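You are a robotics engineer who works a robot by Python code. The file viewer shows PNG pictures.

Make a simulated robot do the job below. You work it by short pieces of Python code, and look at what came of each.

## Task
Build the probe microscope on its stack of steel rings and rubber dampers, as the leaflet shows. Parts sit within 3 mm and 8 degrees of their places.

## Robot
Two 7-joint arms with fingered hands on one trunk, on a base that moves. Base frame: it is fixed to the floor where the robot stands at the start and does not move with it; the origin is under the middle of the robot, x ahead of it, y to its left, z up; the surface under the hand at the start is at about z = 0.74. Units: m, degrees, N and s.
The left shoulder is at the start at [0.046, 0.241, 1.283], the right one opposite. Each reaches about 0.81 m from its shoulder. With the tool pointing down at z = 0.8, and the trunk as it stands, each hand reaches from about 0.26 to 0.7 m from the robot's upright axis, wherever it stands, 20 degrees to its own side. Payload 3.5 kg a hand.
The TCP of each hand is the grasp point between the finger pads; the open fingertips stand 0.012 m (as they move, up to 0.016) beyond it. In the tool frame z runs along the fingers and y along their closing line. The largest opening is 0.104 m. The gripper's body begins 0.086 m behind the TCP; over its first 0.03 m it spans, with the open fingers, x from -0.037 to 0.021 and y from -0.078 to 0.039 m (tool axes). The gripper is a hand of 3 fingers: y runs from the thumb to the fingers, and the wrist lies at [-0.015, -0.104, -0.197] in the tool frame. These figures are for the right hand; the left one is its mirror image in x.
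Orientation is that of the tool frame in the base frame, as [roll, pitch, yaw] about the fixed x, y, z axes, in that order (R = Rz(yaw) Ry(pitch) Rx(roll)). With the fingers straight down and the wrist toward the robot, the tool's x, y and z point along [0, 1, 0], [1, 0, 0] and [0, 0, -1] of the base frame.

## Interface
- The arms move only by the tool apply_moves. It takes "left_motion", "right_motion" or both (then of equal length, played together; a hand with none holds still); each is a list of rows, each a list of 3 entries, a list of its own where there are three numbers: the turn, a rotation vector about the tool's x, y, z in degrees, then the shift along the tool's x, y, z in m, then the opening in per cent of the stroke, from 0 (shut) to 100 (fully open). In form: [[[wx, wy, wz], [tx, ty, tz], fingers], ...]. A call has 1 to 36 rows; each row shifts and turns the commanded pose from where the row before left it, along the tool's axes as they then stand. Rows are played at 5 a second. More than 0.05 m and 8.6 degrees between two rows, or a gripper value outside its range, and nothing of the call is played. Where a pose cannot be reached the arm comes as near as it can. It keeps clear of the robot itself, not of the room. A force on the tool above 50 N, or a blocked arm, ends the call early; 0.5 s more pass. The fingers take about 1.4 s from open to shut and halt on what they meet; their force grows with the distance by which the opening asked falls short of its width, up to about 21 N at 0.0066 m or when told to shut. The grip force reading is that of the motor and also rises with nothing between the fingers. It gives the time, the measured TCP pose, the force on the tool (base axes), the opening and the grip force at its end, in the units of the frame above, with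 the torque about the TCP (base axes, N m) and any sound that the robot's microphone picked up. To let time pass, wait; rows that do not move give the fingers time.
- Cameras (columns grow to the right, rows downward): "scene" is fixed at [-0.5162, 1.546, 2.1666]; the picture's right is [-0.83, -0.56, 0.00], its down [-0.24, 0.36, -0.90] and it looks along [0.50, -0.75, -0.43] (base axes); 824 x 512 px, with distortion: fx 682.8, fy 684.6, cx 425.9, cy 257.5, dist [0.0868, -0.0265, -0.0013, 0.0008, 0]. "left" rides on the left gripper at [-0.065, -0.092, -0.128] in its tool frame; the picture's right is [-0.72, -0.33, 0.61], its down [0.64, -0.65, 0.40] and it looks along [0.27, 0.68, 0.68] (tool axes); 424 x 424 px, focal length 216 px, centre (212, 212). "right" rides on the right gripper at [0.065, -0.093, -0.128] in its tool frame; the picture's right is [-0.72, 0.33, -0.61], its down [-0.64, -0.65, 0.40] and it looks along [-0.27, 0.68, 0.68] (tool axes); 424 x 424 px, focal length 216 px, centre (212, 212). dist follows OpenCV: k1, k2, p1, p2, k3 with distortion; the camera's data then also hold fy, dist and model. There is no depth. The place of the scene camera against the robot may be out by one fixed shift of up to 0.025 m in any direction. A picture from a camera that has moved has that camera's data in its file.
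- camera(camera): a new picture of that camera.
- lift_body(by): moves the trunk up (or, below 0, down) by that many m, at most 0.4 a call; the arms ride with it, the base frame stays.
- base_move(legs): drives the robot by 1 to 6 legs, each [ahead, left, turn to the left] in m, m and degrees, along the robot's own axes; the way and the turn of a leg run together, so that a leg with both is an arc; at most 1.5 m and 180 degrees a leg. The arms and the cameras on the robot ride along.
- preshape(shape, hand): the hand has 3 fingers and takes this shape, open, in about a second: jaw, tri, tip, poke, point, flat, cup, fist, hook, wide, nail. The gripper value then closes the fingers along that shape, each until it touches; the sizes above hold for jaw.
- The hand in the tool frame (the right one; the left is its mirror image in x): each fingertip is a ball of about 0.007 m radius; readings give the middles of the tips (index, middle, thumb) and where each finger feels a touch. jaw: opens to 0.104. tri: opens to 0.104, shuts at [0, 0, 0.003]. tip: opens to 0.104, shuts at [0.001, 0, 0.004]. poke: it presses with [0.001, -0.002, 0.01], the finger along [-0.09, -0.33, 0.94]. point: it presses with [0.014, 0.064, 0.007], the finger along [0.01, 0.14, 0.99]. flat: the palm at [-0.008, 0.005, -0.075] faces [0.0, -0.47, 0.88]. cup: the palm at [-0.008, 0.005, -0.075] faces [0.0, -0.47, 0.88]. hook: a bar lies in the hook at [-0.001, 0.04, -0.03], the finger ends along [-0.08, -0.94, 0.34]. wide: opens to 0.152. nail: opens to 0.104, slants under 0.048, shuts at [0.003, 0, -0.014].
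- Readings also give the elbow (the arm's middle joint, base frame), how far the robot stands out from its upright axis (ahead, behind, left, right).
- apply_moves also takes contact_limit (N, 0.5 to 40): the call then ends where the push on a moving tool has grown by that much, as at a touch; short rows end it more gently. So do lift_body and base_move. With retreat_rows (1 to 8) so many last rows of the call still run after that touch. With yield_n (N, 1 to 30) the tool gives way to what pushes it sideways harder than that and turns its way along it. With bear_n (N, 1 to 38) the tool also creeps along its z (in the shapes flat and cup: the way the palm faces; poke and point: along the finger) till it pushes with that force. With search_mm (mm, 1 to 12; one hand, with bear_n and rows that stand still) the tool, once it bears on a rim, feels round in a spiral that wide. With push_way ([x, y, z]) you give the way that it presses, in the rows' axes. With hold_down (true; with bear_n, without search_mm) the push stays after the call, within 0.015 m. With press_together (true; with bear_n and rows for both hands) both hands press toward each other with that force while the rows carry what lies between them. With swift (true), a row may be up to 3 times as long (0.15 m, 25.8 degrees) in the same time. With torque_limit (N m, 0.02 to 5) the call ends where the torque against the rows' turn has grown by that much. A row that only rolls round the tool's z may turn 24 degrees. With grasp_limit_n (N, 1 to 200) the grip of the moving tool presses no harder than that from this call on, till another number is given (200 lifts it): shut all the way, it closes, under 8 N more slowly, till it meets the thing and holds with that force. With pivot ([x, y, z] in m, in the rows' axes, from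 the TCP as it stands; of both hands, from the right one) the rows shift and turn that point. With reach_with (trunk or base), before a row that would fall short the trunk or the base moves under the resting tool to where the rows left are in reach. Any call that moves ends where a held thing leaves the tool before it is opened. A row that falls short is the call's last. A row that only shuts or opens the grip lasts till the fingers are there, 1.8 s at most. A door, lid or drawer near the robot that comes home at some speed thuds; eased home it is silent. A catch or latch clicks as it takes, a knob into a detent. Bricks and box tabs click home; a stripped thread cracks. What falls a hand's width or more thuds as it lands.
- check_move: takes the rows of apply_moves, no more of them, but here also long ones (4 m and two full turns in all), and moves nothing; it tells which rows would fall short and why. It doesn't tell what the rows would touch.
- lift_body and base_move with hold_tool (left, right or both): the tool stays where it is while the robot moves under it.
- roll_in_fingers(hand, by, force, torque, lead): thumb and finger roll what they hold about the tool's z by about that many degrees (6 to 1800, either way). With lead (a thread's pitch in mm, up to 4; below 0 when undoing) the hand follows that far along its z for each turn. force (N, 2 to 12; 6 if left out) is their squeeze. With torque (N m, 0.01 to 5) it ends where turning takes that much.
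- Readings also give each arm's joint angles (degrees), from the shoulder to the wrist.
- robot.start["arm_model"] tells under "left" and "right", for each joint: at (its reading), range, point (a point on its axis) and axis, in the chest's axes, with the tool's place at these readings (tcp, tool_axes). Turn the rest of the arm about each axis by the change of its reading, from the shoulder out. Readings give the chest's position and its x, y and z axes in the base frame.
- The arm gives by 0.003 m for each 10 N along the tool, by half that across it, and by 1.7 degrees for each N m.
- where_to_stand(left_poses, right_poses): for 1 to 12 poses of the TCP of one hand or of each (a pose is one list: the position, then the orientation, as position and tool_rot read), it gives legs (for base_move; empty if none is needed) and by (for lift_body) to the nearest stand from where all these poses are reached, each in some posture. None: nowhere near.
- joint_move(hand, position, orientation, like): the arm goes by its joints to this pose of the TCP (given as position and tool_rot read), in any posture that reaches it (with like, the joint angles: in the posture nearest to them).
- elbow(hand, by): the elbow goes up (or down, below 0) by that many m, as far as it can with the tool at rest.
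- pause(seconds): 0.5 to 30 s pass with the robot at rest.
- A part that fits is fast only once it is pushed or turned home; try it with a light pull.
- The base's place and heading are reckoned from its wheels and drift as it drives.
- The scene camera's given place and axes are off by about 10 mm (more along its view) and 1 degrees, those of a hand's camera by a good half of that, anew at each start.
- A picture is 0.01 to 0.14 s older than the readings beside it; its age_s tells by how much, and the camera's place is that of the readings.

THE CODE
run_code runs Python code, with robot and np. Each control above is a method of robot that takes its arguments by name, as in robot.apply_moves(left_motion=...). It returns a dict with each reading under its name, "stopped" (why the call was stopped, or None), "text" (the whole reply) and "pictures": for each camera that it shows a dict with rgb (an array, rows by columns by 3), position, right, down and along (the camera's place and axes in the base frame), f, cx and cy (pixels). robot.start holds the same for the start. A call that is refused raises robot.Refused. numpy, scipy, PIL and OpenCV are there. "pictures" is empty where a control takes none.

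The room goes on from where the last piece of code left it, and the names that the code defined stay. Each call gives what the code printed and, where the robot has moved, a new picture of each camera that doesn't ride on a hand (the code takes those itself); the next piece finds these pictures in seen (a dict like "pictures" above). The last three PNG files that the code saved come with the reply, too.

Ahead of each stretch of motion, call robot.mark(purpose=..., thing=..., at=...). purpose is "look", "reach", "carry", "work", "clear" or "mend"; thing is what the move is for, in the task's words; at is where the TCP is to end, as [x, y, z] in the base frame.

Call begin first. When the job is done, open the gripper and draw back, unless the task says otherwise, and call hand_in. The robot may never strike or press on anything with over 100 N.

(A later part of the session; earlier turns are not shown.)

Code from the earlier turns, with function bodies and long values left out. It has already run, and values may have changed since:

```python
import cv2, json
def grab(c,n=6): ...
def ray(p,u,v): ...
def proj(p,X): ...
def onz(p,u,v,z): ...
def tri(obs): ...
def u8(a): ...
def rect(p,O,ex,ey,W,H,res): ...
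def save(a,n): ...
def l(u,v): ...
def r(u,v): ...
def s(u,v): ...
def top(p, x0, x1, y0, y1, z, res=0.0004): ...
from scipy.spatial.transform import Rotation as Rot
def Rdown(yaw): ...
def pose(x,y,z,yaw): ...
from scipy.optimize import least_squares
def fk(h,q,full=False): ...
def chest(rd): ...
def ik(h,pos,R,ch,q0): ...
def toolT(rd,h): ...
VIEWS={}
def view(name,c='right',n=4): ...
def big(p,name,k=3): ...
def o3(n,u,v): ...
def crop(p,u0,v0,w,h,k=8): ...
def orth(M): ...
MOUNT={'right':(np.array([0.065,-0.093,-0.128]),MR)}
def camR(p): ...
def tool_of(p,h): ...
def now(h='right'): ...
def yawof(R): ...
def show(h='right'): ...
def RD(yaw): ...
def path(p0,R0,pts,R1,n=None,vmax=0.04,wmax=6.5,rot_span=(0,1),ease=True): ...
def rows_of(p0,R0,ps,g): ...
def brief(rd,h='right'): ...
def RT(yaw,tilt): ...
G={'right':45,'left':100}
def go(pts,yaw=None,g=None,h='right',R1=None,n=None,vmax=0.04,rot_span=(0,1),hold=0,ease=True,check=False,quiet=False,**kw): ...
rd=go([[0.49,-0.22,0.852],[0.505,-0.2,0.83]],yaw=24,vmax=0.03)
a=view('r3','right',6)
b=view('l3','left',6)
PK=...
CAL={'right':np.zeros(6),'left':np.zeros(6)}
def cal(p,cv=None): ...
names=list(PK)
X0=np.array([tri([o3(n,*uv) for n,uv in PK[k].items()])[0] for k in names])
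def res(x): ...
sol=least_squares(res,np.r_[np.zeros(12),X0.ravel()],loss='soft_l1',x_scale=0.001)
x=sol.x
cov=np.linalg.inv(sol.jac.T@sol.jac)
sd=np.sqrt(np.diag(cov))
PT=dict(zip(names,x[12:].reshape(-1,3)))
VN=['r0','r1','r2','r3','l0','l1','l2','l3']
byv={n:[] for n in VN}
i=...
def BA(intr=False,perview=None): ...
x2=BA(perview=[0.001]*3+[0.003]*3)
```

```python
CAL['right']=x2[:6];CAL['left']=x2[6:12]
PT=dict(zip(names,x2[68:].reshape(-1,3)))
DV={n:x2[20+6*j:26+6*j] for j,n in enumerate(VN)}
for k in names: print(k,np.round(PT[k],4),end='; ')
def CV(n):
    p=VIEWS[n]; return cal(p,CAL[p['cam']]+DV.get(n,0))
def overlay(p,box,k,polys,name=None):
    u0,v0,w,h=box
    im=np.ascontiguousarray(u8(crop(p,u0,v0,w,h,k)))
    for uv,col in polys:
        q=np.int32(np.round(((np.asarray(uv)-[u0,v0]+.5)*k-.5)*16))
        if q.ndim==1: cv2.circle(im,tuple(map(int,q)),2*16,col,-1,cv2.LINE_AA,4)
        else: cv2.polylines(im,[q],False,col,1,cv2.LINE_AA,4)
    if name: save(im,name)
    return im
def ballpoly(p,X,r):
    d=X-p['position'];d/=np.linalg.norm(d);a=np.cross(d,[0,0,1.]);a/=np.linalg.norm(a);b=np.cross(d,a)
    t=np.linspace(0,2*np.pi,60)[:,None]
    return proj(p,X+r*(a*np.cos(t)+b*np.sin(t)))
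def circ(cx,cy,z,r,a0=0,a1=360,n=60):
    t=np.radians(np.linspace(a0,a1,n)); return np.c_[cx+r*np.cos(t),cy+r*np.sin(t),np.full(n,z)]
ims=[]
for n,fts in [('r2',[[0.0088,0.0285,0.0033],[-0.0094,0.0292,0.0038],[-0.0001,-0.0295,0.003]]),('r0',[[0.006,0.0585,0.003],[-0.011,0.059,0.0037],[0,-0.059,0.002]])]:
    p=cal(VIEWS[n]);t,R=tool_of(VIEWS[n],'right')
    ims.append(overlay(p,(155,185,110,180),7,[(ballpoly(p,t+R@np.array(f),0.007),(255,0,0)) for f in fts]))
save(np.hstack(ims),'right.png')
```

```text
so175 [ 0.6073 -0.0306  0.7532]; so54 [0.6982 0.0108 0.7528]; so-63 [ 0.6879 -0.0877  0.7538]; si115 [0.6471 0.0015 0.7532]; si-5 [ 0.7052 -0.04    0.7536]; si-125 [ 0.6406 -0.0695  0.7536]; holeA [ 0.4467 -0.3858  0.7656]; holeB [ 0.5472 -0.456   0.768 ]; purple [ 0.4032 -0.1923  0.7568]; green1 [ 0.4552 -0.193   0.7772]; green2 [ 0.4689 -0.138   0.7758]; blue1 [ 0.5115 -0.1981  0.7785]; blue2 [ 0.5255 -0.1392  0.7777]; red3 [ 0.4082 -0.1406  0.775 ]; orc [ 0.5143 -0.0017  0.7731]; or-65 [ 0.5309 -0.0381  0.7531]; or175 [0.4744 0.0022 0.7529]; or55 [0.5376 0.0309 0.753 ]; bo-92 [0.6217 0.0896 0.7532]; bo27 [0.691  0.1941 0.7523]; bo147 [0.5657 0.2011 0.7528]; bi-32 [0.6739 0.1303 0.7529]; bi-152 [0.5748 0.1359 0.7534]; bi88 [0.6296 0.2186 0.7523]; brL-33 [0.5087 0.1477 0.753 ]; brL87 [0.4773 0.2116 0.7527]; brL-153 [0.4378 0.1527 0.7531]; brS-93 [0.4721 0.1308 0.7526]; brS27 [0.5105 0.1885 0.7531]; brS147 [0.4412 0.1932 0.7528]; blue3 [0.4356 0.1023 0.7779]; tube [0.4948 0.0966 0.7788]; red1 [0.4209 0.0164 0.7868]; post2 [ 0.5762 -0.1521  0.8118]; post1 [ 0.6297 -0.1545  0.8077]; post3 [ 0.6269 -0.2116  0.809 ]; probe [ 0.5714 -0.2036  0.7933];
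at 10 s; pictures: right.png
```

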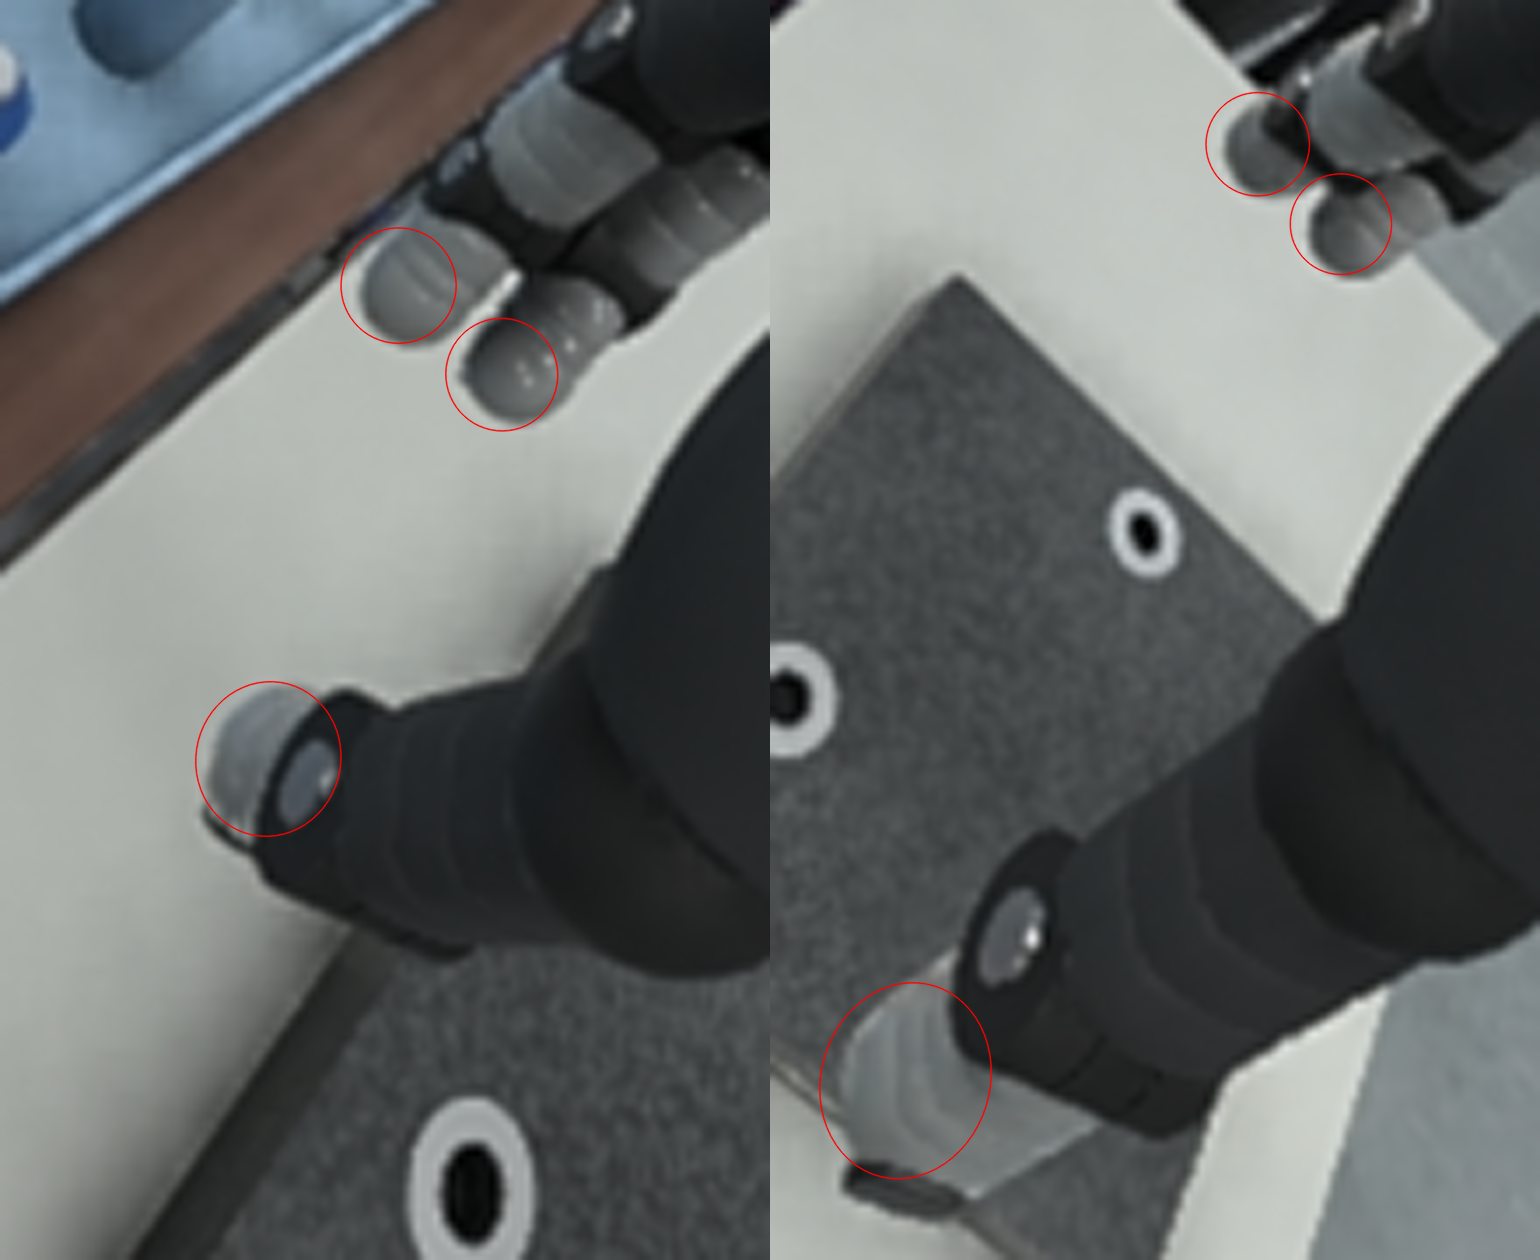

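```python
def z7(u,v): return np.array([155+(u+.5)/7-.5,185+(v+.5)/7-.5])
TIPS=[('right',[0.0088,0.0285,0.0033],z7(414,293),0.6),('right',[-0.0094,0.0292,0.0038],z7(517,370),0.6),('right',[-0.0001,-0.0295,0.003],z7(280,760),1.2),
('right',[0.006,0.0585,0.003],z7(506,146),0.6),('right',[-0.011,0.059,0.0037],z7(587,229),0.6),('right',[0,-0.059,0.002],z7(160,1085),1.5)]
OBS={k:{n:(np.array(uv)+.5)/3-.5 for n,uv in PK[k].items()} for k in PK if k!='red1'}
SAME=[[k for k in OBS if k[:2] in('so','si','bo','bi','br') or k in('or-65','or175','or55')],['holeA','holeB'],['blue1','blue2','blue3'],['green1','green2'],['post1','post2','post3']]
from scipy.sparse import lil_matrix
def camtool(h,cv):
    mt,mR=MOUNT[h];Rc=Rot.from_rotvec(cv[3:]).as_matrix()@mR
    return {'position':mt+cv[:3],'right':Rc[:,0],'down':Rc[:,1],'along':Rc[:,2],'f':216.3,'cx':211.5,'cy':211.5}
def BA2(sp=(0.0006,0.0018)):
    nm=list(OBS); vn=sorted({n for k in nm for n in OBS[k]}); nv=len(vn)
    TT={n:tool_of(VIEWS[n],VIEWS[n]['cam']) for n in vn}
    idx={n:np.array([i for i,k in enumerate(nm) if n in OBS[k]]) for n in vn}
    uv={n:np.array([OBS[nm[i]][n] for i in idx[n]]) for n in vn}
    same=[[nm.index(k) for k in g if k in nm] for g in SAME]
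    def res(x):
        cv={'right':x[:6],'left':x[6:12]}; D=x[12:12+6*nv].reshape(nv,6); X=x[12+6*nv:].reshape(-1,3); out=[]
        for j,n in enumerate(vn):
            h=VIEWS[n]['cam'];t,R=TT[n]
            out.append(((proj(camtool(h,cv[h]+D[j]),(X[idx[n]]-t)@R)-uv[n])/0.25).ravel())
        for h,f,o,sd in TIPS: out.append((proj(camtool(h,cv[h]),np.array(f))-o)/sd)
        for g in same: out.append((X[g,2]-X[g,2].mean())/0.0003)
        out+= [x[:12]/np.tile(np.r_[[0.004]*3,[0.008]*3],2),(D/np.r_[[sp[0]]*3,[sp[1]]*3]).ravel()]
        return np.concatenate(out)
    x0=np.r_[CAL['right'],CAL['left'],np.concatenate([DV.get(n,np.zeros(6)) for n in vn]),np.array([PT[k] for k in nm]).ravel()]
    s_=least_squares(res,x0,loss='soft_l1',x_scale=0.001,max_nfev=30); x=s_.x
    sd=np.sqrt(np.diag(np.linalg.inv(s_.jac.T@s_.jac)))
    no=sum(2*len(idx[n]) for n in vn); print('rms px',np.sqrt(np.mean(s_.fun[:no]**2))*0.25,'tips',np.round(s_.fun[no:no+2*len(TIPS)],1))
    for i,h in enumerate(['right','left']):
        CAL[h]=x[6*i:6*i+6]; print(h,np.round(CAL[h][:3]*1000,2),np.round(np.degrees(CAL[h][3:]),2),'sd',np.round(sd[6*i:6*i+3]*1000,2),np.round(np.degrees(sd[6*i+3:6*i+6]),2))
    for j,n in enumerate(vn): DV[n]=x[12+6*j:18+6*j]
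    print({n:np.round(np.r_[DV[n][:3]*1000,np.degrees(DV[n][3:])],2).tolist() for n in vn})
    for k,X in zip(nm,x[12+6*nv:].reshape(-1,3)): PT[k]=X
BA2()
for k in OBS: print(k,np.round(PT[k],4),end='; ')
def cylpolys(p,cx,cy,z0,z1,r,col=(255,0,0)):
    a=np.degrees(np.arctan2(p['position'][1]-cy,p['position'][0]-cx)); d=np.hypot(p['position'][1]-cy,p['position'][0]-cx)
    b=np.degrees(np.arccos(min(1,r/d)))
    top_=circ(cx,cy,z1,r);bot=circ(cx,cy,z0,r,a-b,a+b)
    e0=bot[0].copy();e0[2]=z1;e1=bot[-1].copy();e1[2]=z1
    return [(proj(p,top_),col),(proj(p,np.vstack([e0,bot,e1])),col)]
def zoom(p,X,half=30,k=10,polys=[]):
    u,v=proj(p,X);u0=int(np.clip(u-half,0,424-2*half));v0=int(np.clip(v-half,0,424-2*half))
    return overlay(p,(u0,v0,2*half,2*half),k,polys)
ims=[]
for key,rb in [('blue1',0.012),('green1',0.0105)]:
  row=[]
  for n in ['r1','r2','r3']:
    p=CV(n);x_,y_,z_=PT[key]
    row.append(zoom(p,PT[key]-[0,0,0.015],25,10,cylpolys(p,x_,y_,z_-0.006,z_,0.0055)+cylpolys(p,x_,y_,z_-0.025,z_-0.006,rb,(255,255,0))+cylpolys(p,x_,y_,z_-0.033,z_-0.025,0.0115,(255,0,255))[1:]))
  ims.append(np.hstack(row))
save(np.vstack(ims),'right.png')
```

```text
rms px 0.1940604568554714 tips [ 0.1 -1.2  0.2  1.7  1.   0.3 -0.9  0.1 -0.4 -0.7 -0.1  0. ]
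right [2.09 2.89 3.4 ] [-0.07 -0.13 -0.27] sd [0.75 0.76 0.98] [0.13 0.12 0.16]
left [-3.01 -2.51 -3.18] [0.49 0.55 0.39] sd [1.47 1.39 1.37] [0.12 0.11 0.18]
{'l0': [0.05, -0.19, 0.34, 0.15, -0.01, 0.04], 'l1': [0.28, 0.81, 0.06, -0.11, 0.15, -0.02], 'l2': [-1.0, -0.06, -0.31, -0.03, -0.1, 0.06], 'l3': [0.16, -0.34, -0.14, 0.04, 0.02, -0.06], 'r0': [0.01, 0.04, 0.26, 0.04, 0.03, 0.0], 'r1': [-0.25, -0.67, -0.56, -0.12, -0.04, -0.02], 'r2': [-0.08, 0.71, 0.26, 0.09, -0.07, -0.0], 'r3': [0.16, 0.02, -0.06, -0.04, 0.04, 0.03]}
so175 [ 0.6065 -0.0292  0.7525]; so54 [0.6972 0.0121 0.7523]; so-63 [ 0.6872 -0.0861  0.7528]; si115 [0.6463 0.0029 0.7525]; si-5 [ 0.7044 -0.0385  0.7526]; si-125 [ 0.6399 -0.068   0.7527]; holeA [ 0.4457 -0.3835  0.7652]; holeB [ 0.5473 -0.455   0.7653]; purple [ 0.4027 -0.1907  0.7561]; green1 [ 0.4547 -0.1914  0.776 ]; green2 [ 0.4679 -0.1369  0.7758]; blue1 [ 0.5109 -0.1965  0.7774]; blue2 [ 0.5245 -0.1378  0.7772]; red3 [ 0.4077 -0.1391  0.7742]; orc [ 5.137e-01 -3.000e-04  7.724e-01]; or-65 [ 0.5303 -0.0366  0.7524]; or175 [0.4738 0.0036 0.7524]; or55 [0.5369 0.0323 0.7525]; bo-92 [0.621  0.091  0.7527]; bo27 [0.6899 0.1952 0.7524]; bo147 [0.565  0.2022 0.7526]; bi-32 [0.673  0.1316 0.7525]; bi-152 [0.5742 0.1372 0.7529]; bi88 [0.6285 0.2197 0.7525]; brL-33 [0.5082 0.149  0.7526]; brL87 [0.4767 0.2128 0.7525]; brL-153 [0.4373 0.1539 0.7526]; brS-93 [0.4715 0.1321 0.7524]; brS27 [0.51   0.1897 0.7526]; brS147 [0.4407 0.1944 0.7526]; blue3 [0.4351 0.1035 0.7773]; tube [0.4943 0.0978 0.7782]; post2 [ 0.5758 -0.1507  0.8105]; post1 [ 0.6245 -0.1544  0.8098]; post3 [ 0.623  -0.2105  0.8098]; probe [ 0.57   -0.2022  0.7927];
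at 10 s; pictures: right.png
```

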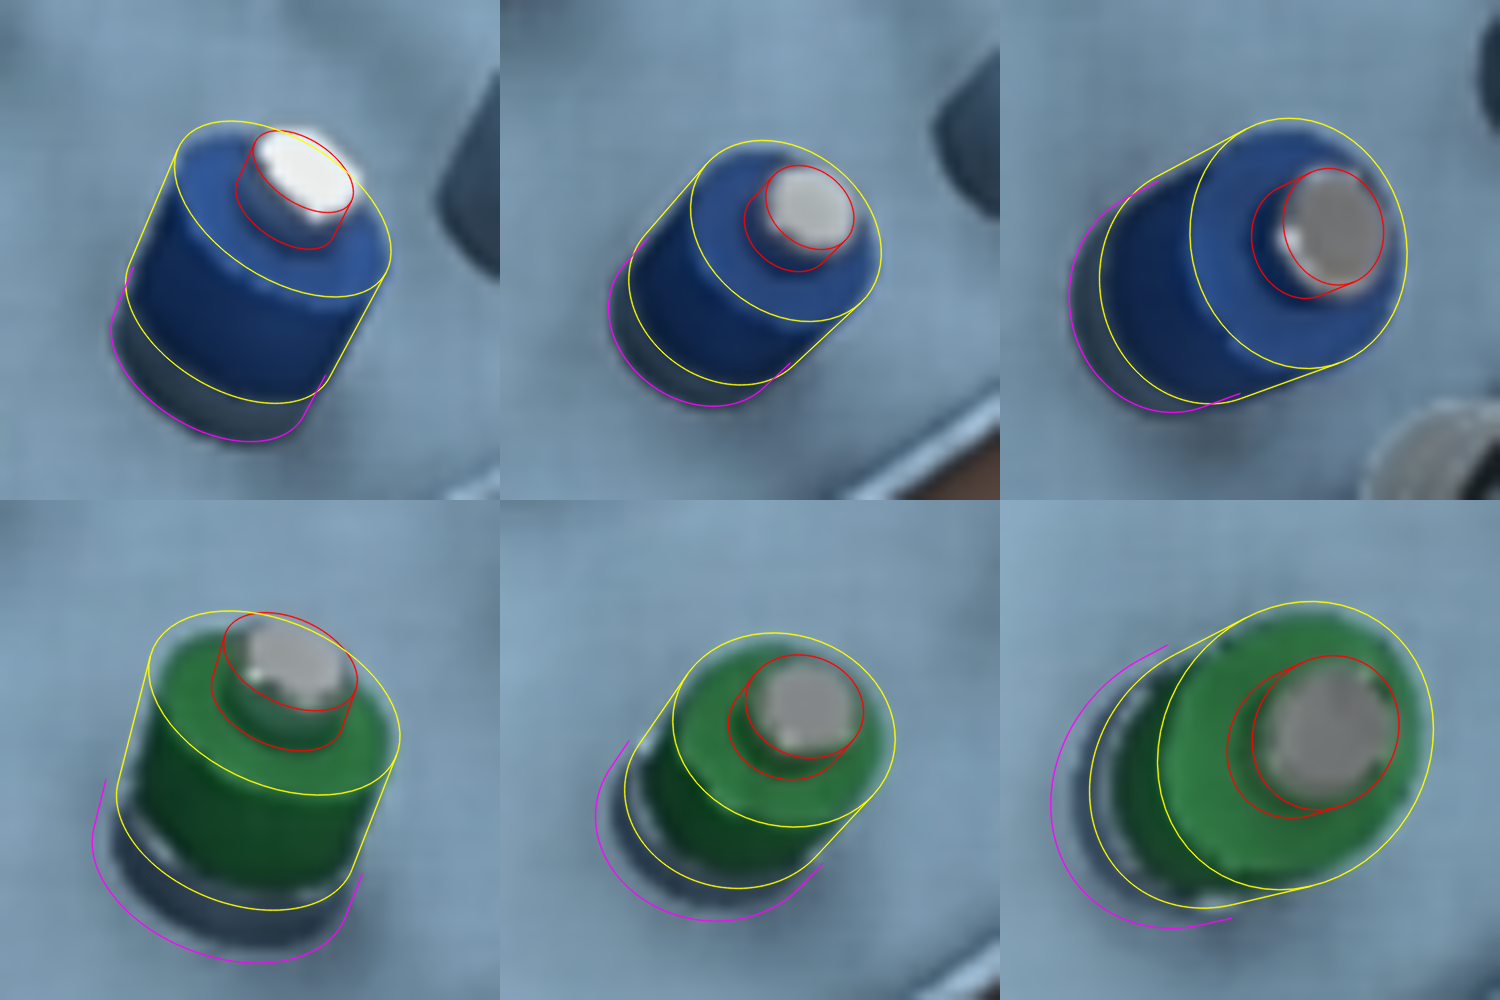

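```python
ct=camtool('right',CAL['right'])
def onx(uv,x):
    o,d=ray(ct,*uv); return o+d*(x-o[0])/d[0]
print('DIP',onx(z7(458,163),0.016),'PIP',onx(z7(605,25),0.017),'thumb IP',onx(z7(305,780),0.009))
print('open: DIP',onx(z7(1303-770,80),0.014),'PIP',onx(z7(1410-770,15),0.016),'thumb IP',onx(z7(1012-770,935),0.009))
def sample(img,uv):
    return cv2.remap(img,uv[...,0].astype(np.float32),uv[...,1].astype(np.float32),cv2.INTER_CUBIC,borderMode=cv2.BORDER_REPLICATE)
def normals(uv):
    t=np.gradient(uv,axis=0);t/=np.linalg.norm(t,axis=1,keepdims=True)+1e-12
    return np.c_[t[:,1],-t[:,0]]
def find_edges(img,uv,w=2.0,thr=6,sign=0):
    nrm=normals(uv); s=np.arange(-w-0.5,w+0.51,0.125)
    pr=sample(img,uv[:,None,:]+s[None,:,None]*nrm[:,None,:])
    if pr.ndim==2: pr=pr[...,None]
    g=(pr[:,8:]-pr[:,:-8]); sc=s[4:-4]
    m=np.linalg.norm(g,axis=2) if sign==0 else sign*g[...,0]
    j=np.argmax(m*np.exp(-0.5*(sc/(1.5*w))**2),1); ok=(j>0)&(j<len(sc)-1)&(m[np.arange(len(j)),j]>thr)
    off=np.zeros(len(j))
    for i in np.where(ok)[0]:
        ww=np.clip(m[i]-0.6*m[i,j[i]],0,None)*(np.abs(sc-sc[j[i]])<1.2); off[i]=(ww*sc).sum()/ww.sum()
    ok&=(uv>2).all(1)&(uv<421).all(1)
    return uv+off[:,None]*nrm,nrm,ok
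def fit_model(curves,x0,free,ws=(2.0,1.5,1.0),prior=None,thr=6):
    """curves(x)-> list of (view,img,pts3d,sign,maskfn)"""
    x=np.array(x0,float);free=np.array(free)
    for w in ws:
        E=[]
        for p,img,X,sg,mf in curves(x):
            e,nr,ok=find_edges(img,proj(p,X),w,thr,sg)
            if mf is not None: ok&=mf(e)
            E.append((e,nr,ok))
        def f(y):
            xx=x.copy();xx[free]=y
            r_=np.concatenate([(((proj(cu[0],cu[2])-e)*nr).sum(1))[ok] for cu,(e,nr,ok) in zip(curves(xx),E)])/0.25
            return np.r_[r_,(y-np.array(x0)[free])/(prior if prior is not None else 0.01)]
        s_=least_squares(f,x[free],loss='cauchy',x_scale=0.001); x[free]=s_.x
    r_=s_.fun[:-len(free)]*0.25
    return x,(len(r_),round(float(np.median(np.abs(r_))),2)),E
def sil(p,cx,cy,z0,z1,r,n=16):
    """silhouette of upright cylinder: far top arc, sides, near bottom arc, near top arc"""
    a=np.degrees(np.arctan2(p['position'][1]-cy,p['position'][0]-cx)); d=np.hypot(p['position'][1]-cy,p['position'][0]-cx)
    b=np.degrees(np.arccos(min(0.99,r/d)))
    far=circ(cx,cy,z1,r,a+b,a+360-b,n);bot=circ(cx,cy,z0,r,a-b,a+b,n);near=circ(cx,cy,z1,r,a-b,a+b,n)
    u=np.linspace(0.1,0.9,max(4,n//2))[:,None]
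    return dict(far=far,bot=bot,near=near,s1=bot[-1]*(1-u)+far[0]*u,s2=far[-1]*(1-u)+bot[0]*u)
def chroma(p,kind):
    a=p['rgb'];r_,g_,b_=a[...,0],a[...,1],a[...,2]
    if kind=='blue': return np.float32(b_-1.5*r_)
    if kind=='green': return np.float32(g_-0.5*(r_+b_))*2
    if kind=='red': return np.float32(r_-0.5*(g_+b_))
    if kind=='gray': return np.float32(a.mean(2))
def damper_curves(vs,kind):
    def cu(x):
        out=[]
        for p in vs:
            S_=sil(p,x[0],x[1],x[2],x[3],x[4])
            for k in ['far','s1','s2','bot','near']: out.append((p,p['rgb'],S_[k],0,None))
            out.append((p,p['rgb'],circ(x[0],x[1],x[5],x[6],n=24),0,None))
        return out
    return cu
DIM={}
for key,x0 in [('blue1',[0.752,0.7705,0.0115,0.7774,0.0058]),('blue2',[0.752,0.7705,0.0115,0.7774,0.0058]),('green1',[0.752,0.769,0.0096,0.776,0.005]),('green2',[0.752,0.769,0.0096,0.776,0.005]),('red3',[0.752,0.7675,0.008,0.774,0.004])]:
    vs=[CV(n) for n in (['r1','r2','r3'] if key!='red3' else ['r2','r3'])]
    x,st_,E=fit_model(damper_curves(vs,None),np.r_[PT[key][:2],x0],range(7)); DIM[key]=x;print(key,np.round(x,4),st_)
```

```text
DIP [ 0.016       0.03717368 -0.00868843] PIP [ 0.017       0.0456716  -0.03139314] thumb IP [ 0.009      -0.03983337 -0.01806764]
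open: DIP [ 0.014       0.05181855 -0.01396456] PIP [ 0.016      0.044837  -0.0361307] thumb IP [ 0.009      -0.05249822 -0.01804848]
blue1 [ 0.5107 -0.197   0.7534  0.77    0.0119  0.7781  0.0057] (255, 0.17)
blue2 [ 0.5244 -0.138   0.753   0.7696  0.0118  0.778   0.0052] (253, 0.15)
green1 [ 0.455  -0.1916  0.7536  0.7681  0.0099  0.7756  0.0048] (251, 0.17)
green2 [ 0.4683 -0.1366  0.7534  0.7678  0.0099  0.7754  0.0049] (250, 0.16)
red3 [ 0.4077 -0.139   0.7542  0.7661  0.0079  0.7749  0.0032] (155, 0.18)
at 10 s; pictures: none, as the robot has not moved
```

```python
robot.mark(purpose='reach',thing='blue rubber damper',at=[0.510,-0.1976,0.767])
def ey(yaw): return np.array([np.cos(np.radians(yaw)),np.sin(np.radians(yaw)),0])
tg=np.array([0.5107,-0.197,0.767])-0.001*ey(38)
rd=go([tg+[0,0,0.04],tg+[0,0,0.02]],yaw=38,g=38,vmax=0.015,rot_span=(0,0.8))
view('r4')
def meas_damper(n,key,xy=None,free=(0,1)):
    p=CV(n);x0=DIM[key].copy()
    if xy is not None: x0[:2]=xy
    x,st_,E=fit_model(damper_curves([p],None),x0,list(free),ws=(2.5,1.5,1.0))
    t,R=tool_of(VIEWS[n],'right')
    print(key,np.round(x,4),st_,'in tool',np.round(R.T@(np.r_[x[:2],(x[2]+x[3])/2]-t),4))
    im=zoom(p,np.r_[x[:2],x[3]],50,8,cylpolys(p,x[0],x[1],x[2],x[3],x[4],(255,255,0))+cylpolys(p,x[0],x[1],x[3],x[5],x[6]))
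    return x,im
x,im=meas_damper('r4','blue1');save(im,'right.png')
```

```text
{'stopped': None, 'time_s': 11.7, 'position': [0.512, -0.1984, 0.7879], 'tool_rot': [179.8, 0.1, 127.7], 'force': [-0.6, 0.6, -0.6], 'moment': [0.04, 0.0, 0.01], 'opening': 0.0384, 'finger_force': 0.1, 'shape': 'tri', 'fingertips': [[0.0093, 0.0275, 0.0037], [-0.0086, 0.0263, 0.0046], [0.0003, -0.0271, 0.0026]], 'joint angles': [35.4, 40.0, -29.0, 111.7, 48.3, -71.5, 0.2], 'elbow': [0.2133, -0.4239, 0.914]}
  >> ["right joints allow a turn about the tool's z of: [110.0, -180.0]"]
  at [ 0.5116 -0.1977  0.7875] err mm [ 1.7 -0.1  0.5] rot err [ 0.13 -0.29 -0.32]
blue1 [ 0.5133 -0.1957  0.7534  0.77    0.0119  0.7781  0.0057] (82, 0.25) in tool [0.0006 0.0025 0.0258]
at 12 s; pictures: scene, right.png
```

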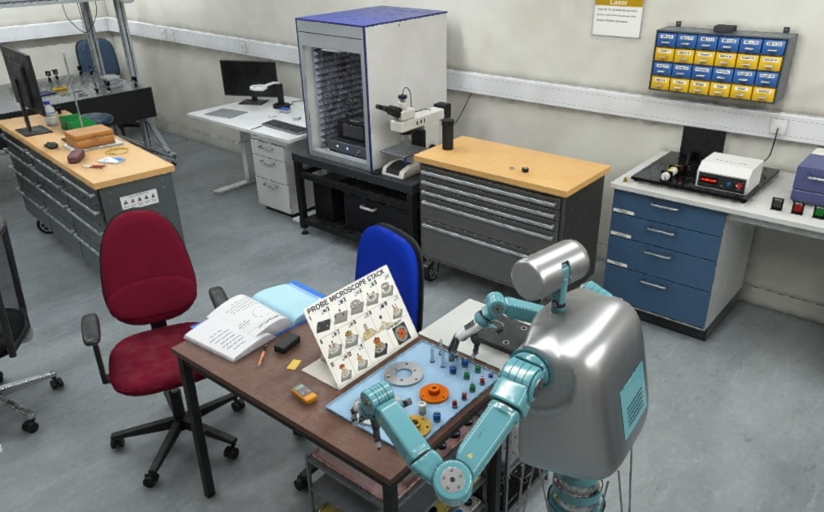

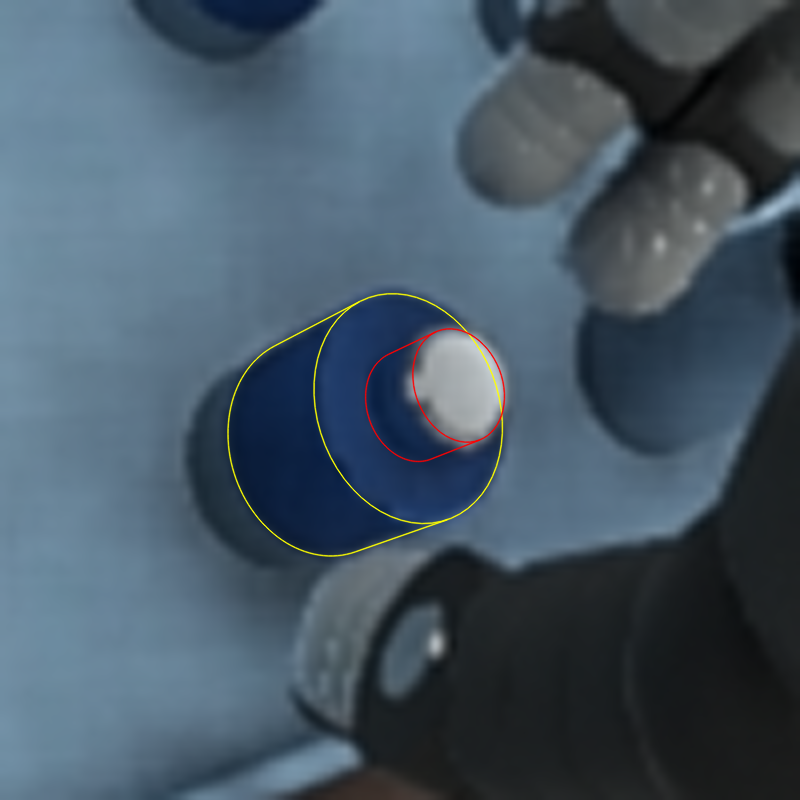

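```python
def showpts(n,keys=None,name='right.png',k=3):
    p=CV(n); im=np.ascontiguousarray(u8(cv2.resize(p['rgb'],None,fx=k,fy=k,interpolation=cv2.INTER_CUBIC)))
    for key in (keys or PT):
        if (PT[key]-p['position'])@p['along']<0.03: continue
        uv=(proj(p,PT[key])+.5)*k-.5
        if (uv>0).all() and (uv<424*k).all():
            cv2.circle(im,tuple(map(int,np.round(uv))),2,(255,0,0),-1)
    save(im,name)
showpts('r4')
print(rd['chest position'],rd['chest axes'],rd['robot x, y, heading'])
c,C=chest(rd);p,Rt=fk('right',rd['right_joint angles']);print(C@p+c,now())
```

```text
[0.0718, 0.0, 1.126] [[0.9797, 0.0, -0.2006], [0.0, 1.0, 0.0], [0.2006, 0.0, 0.9797]] [-0.0008, -0.0001, 0.2]
[ 0.51167091 -0.19871923  0.78765139] (array([ 0.5115844 , -0.19771437,  0.78749031]), array([[-0.61121856,  0.79144553,  0.00508407],
       [ 0.79146074,  0.61121588,  0.00224614],
       [-0.00132977,  0.00539673, -0.99998455]]))
at 12 s; pictures: right.png
```

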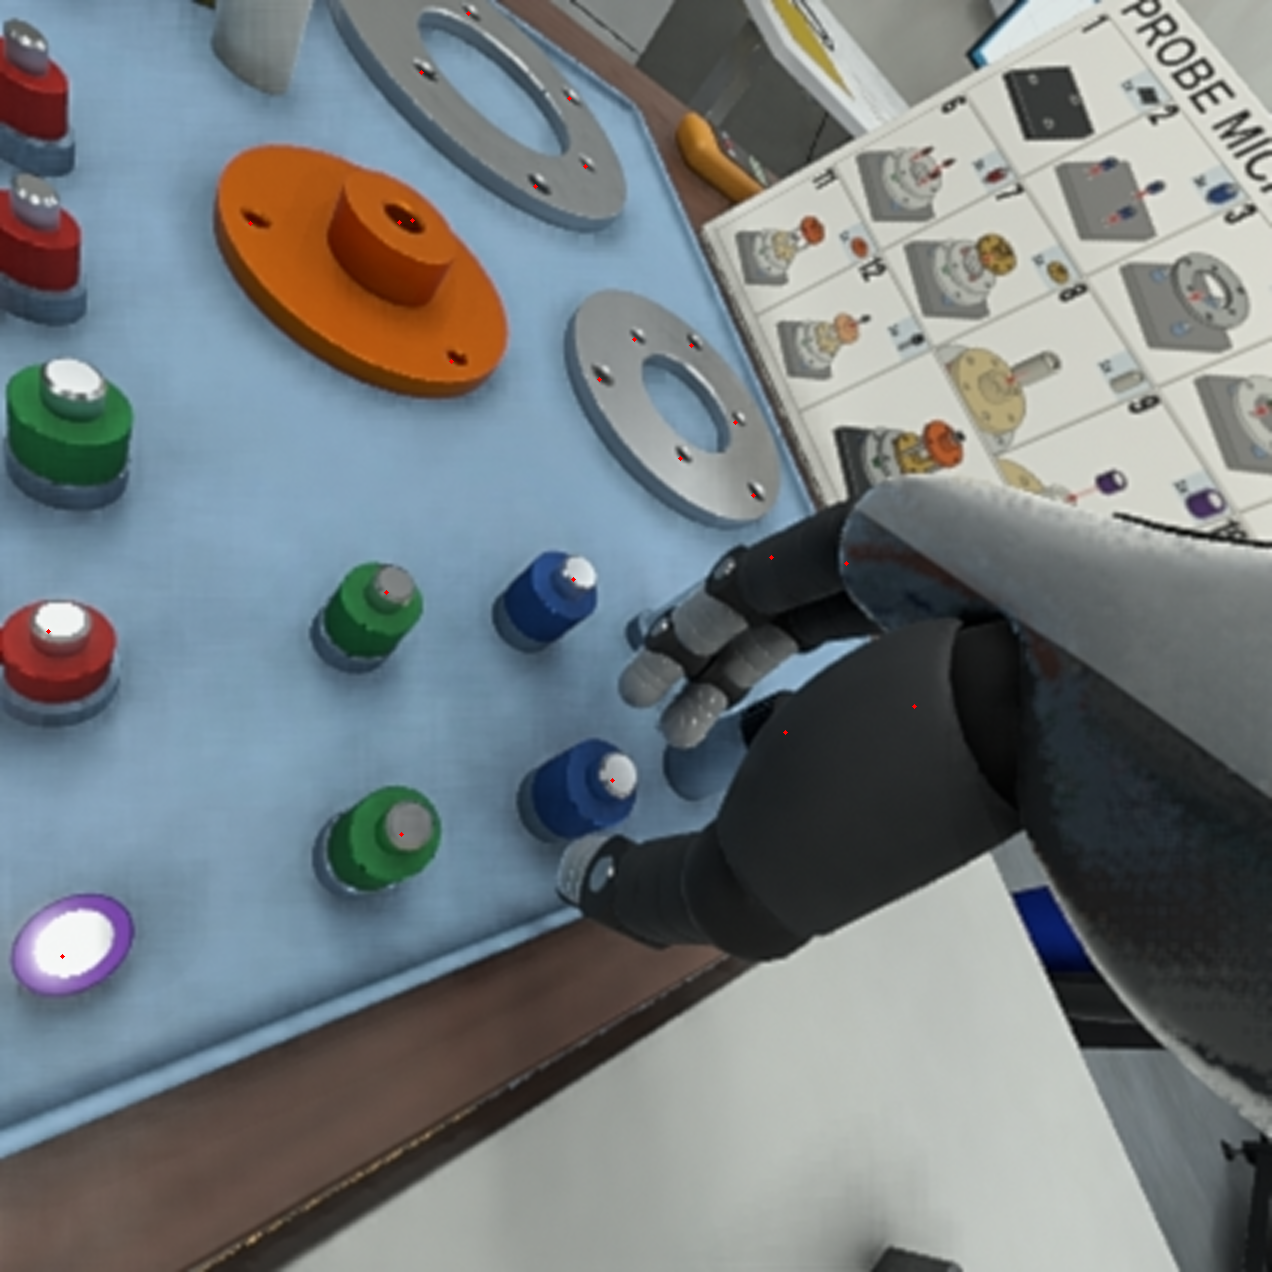

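```python
def addobs(n,d):
    for k,uv in d.items():
        OBS.setdefault(k,{})[n]=(np.array(uv,float)+.5)/3-.5
addobs('r4',{'purple':(74,943),'red3':(61,620),'green1':(409,825),'green2':(394,584),'blue1':(619,774),'blue2':(578,573),'orc':(405,217),'or175':(255,217),'or-65':(457,357),'so175':(602,374),'si115':(638,335),'so54':(695,341),'si-5':(739,419),'si-125':(684,454),'so-63':(757,491),'bo-92':(540,183),'bi-32':(588,163),'bo27':(573,96),'bi-152':(425,69)})
BA2(sp=(0.001,0.0018))
for k in ['blue1','blue2','holeA','holeB','green1','so175']: print(k,np.round(PT[k],4))
```

```text
rms px 0.19146237175191377 tips [ 0.2 -1.   0.2  1.8  1.1  0.3 -0.9  0.3 -0.4 -0.5  0.  -0.1]
right [2.22 2.64 3.14] [-0.08 -0.1  -0.27] sd [0.78 0.77 0.98] [0.12 0.1  0.19]
left [-2.98 -2.72 -3.88] [0.47 0.59 0.37] sd [1.8  1.59 1.54] [0.12 0.12 0.21]
{'l0': [-0.02, -0.45, 0.72, 0.09, -0.02, 0.05], 'l1': [0.41, 1.02, 0.12, -0.11, 0.12, -0.02], 'l2': [-1.16, -0.04, -0.47, -0.03, -0.07, 0.05], 'l3': [0.25, -0.44, -0.51, 0.06, 0.01, -0.06], 'r0': [0.01, 0.19, 0.17, 0.01, 0.04, 0.0], 'r1': [-0.22, -0.5, -0.85, -0.13, -0.03, -0.02], 'r2': [0.03, 1.14, 0.06, 0.08, -0.06, 0.01], 'r3': [0.29, 0.5, -0.25, -0.06, 0.04, 0.04], 'r4': [0.09, -1.34, 1.16, 0.04, 0.01, -0.03]}
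blue1 [ 0.5111 -0.1963  0.7781]
blue2 [ 0.5245 -0.1374  0.7779]
holeA [ 0.446  -0.3833  0.7653]
holeB [ 0.5476 -0.4548  0.7654]
green1 [ 0.4548 -0.1911  0.7764]
so175 [ 0.6065 -0.0288  0.7533]
at 12 s; pictures: none, as the robot has not moved
```

```python
def true_tool(n):
    p=VIEWS[n];h=p['cam'];q=CV(n);ct=camtool(h,CAL[h])
    R=camR(q)@camR(ct).T
    return q['position']-R@ct['position'],R
def step(dw,g=None,n=None,h='right',dR=None,hold=0,vmax=0.012,ease=True,quiet=False,**kw):
    """relative move: dw = list of world offsets from the present pose; dR = world rotvec in degrees"""
    p0,R0=now(h); dw=np.atleast_2d(dw)
    R1=R0 if dR is None else Rot.from_rotvec(dR,degrees=True).as_matrix()@R0
    return go([p0+d for d in dw],R1=R1,g=g,n=n,h=h,hold=hold,vmax=vmax,ease=ease,quiet=quiet,**kw)
def grip(g,h='right',rows=1,**kw):
    rd=robot.apply_moves(**{h+'_motion':[[[0,0,0],[0,0,0],float(g)]]*rows},**kw);G[h]=g;brief(rd,h);return rd
t,R=true_tool('r4');print(t,R.T@(PT['blue1']-t))
tg=np.r_[PT['blue1'][:2],0.7675]-0.001*ey(38)
print(tg-t)
rd=step([(tg-t)*[1,1,0.4],tg-t],n=3)
view('r5');x,im=meas_damper('r5','blue1')
rd=grip(0,grasp_limit_n=14)
view('r6');x,im2=meas_damper('r6','blue1');save(np.hstack([im,im2]),'right.png')
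```

```text
[ 0.5103956  -0.19844127  0.78625171] [0.00131977 0.00182377 0.00819996]
[-0.00011581  0.00155934 -0.01875171]
{'stopped': None, 'time_s': 12.7, 'position': [0.5116, -0.1975, 0.7686], 'tool_rot': [179.8, 0.1, 127.7], 'force': [0.7, -0.5, -0.4], 'moment': [0.0, 0.01, 0.05], 'opening': 0.0387, 'finger_force': 0.1, 'shape': 'tri', 'fingertips': [[0.0093, 0.0275, 0.0037], [-0.0086, 0.0263, 0.0046], [0.0003, -0.0271, 0.0026]], 'joint angles': [33.9, 39.3, -29.8, 109.9, 46.9, -69.1, -0.8], 'elbow': [0.2068, -0.421, 0.9045]}
  >> ["right joints allow a turn about the tool's z of: [120.0, -180.0]"]
  at [ 0.5112 -0.1959  0.7694] err mm [-0.3  0.3  0.7] rot err [-0.02  0.12  0.  ]
blue1 [ 0.5127 -0.1952  0.7534  0.77    0.0119  0.7781  0.0057] (81, 0.21) in tool [-0.0004  0.0016  0.0078]
{'stopped': None, 'time_s': 14.1, 'position': [0.5117, -0.1974, 0.7689], 'tool_rot': [179.8, 0.1, 127.7], 'force': [-0.5, -0.1, 0.7], 'mean force': [-0.19, -0.06, 0.2], 'moment': [0.03, 0.0, 0.02], 'opening': 0.0177, 'finger_force': 10.2, 'shape': 'tri', 'fingertips': [[0.0094, 0.0149, 0.0042], [-0.0092, 0.015, 0.0044], [0.0, -0.0153, 0.0027]], 'touch': [[0.006, 0.0118, 0.0047], [-0.0053, 0.0104, 0.003], [-0.0017, -0.0109, 0.003]], 'joint angles': [33.9, 39.3, -29.8, 109.9, 46.9, -69.1, -0.8], 'elbow': [0.2068, -0.421, 0.9045]}
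  >> ["right joints allow a turn about the tool's z of: [120.0, -180.0]"]
blue1 [ 0.5137 -0.1957  0.7534  0.77    0.0119  0.7781  0.0057] (66, 0.27) in tool [-0.0013  0.0019  0.008 ]
at 14 s; pictures: scene, right.png
```

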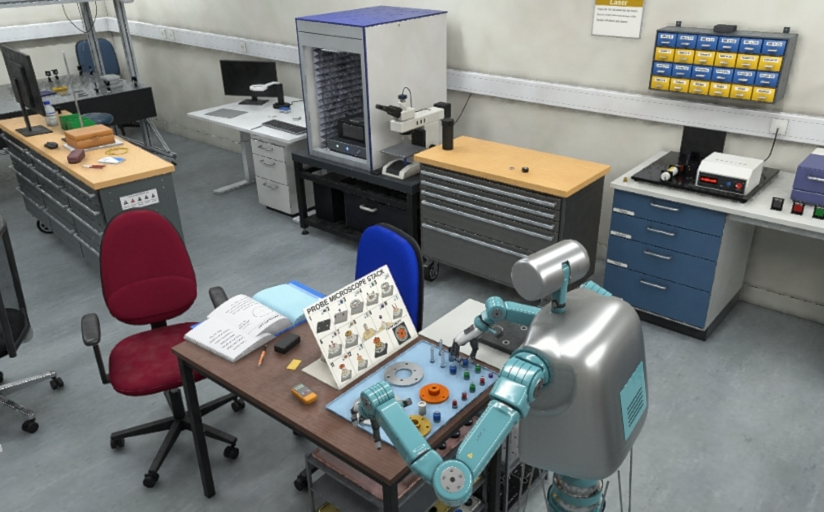

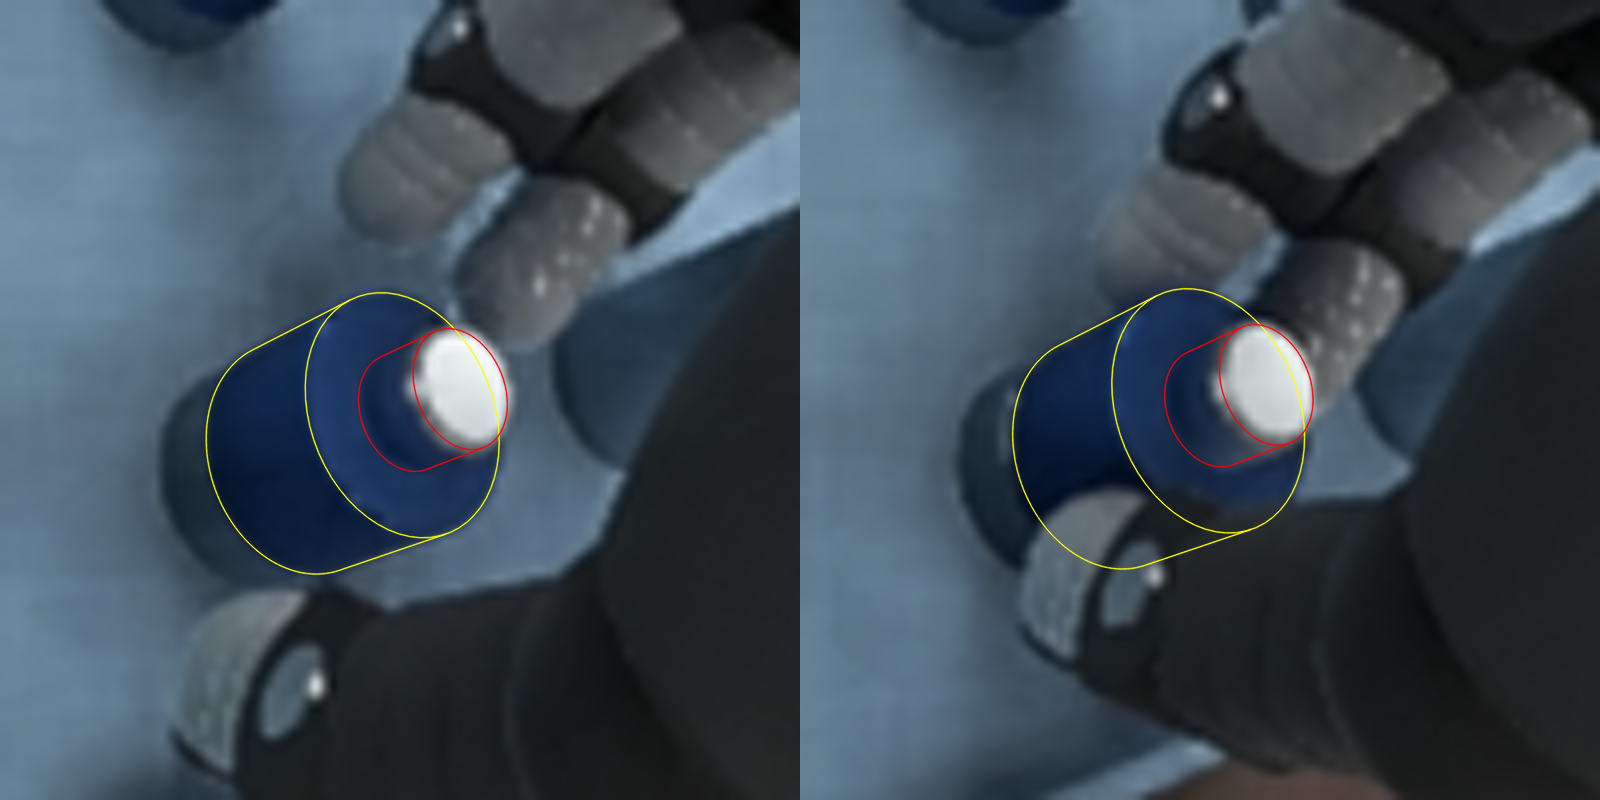

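```python
robot.mark(purpose='carry',thing='blue rubber damper',at=[0.5465,-0.455,0.78])
p0,_=now()
hv=np.r_[PT['holeB'][:2],0.799]-0.001*ey(5)
rd=go([p0+[0,0,0.02],p0+[0,-0.003,0.05],[0.525,-0.30,0.84],hv+[-0.002,0.02,0.028],hv],yaw=5,rot_span=(0.15,0.9),vmax=0.03)
view('r7');showpts('r7')
```

```text
{'stopped': None, 'time_s': 17.6, 'position': [0.5497, -0.4563, 0.7981], 'tool_rot': [179.6, 0.3, 95.2], 'force': [0.2, -0.1, -1.3], 'moment': [0.04, -0.02, -0.02], 'opening': 0.0157, 'finger_force': 14.1, 'shape': 'tri', 'fingertips': [[0.0094, 0.0149, 0.0042], [-0.0091, 0.0154, 0.0041], [0.0, -0.0153, 0.0027]], 'touch': [[0.0062, 0.0109, 0.0042], [-0.0062, 0.0107, 0.0036], [-0.0007, -0.0111, 0.0028]], 'joint angles': [27.5, 55.8, -8.5, 91.7, 56.1, -62.4, 1.2], 'elbow': [0.1671, -0.4872, 0.9645]}
  >> ["right joints allow a turn about the tool's z of: [100.0, -80.0]"]
  at [ 0.5485 -0.4564  0.7989] err mm [ 2.  -1.5 -0.1] rot err [-0.17 -0.43  0.17]
at 18 s; pictures: scene, right.png
```

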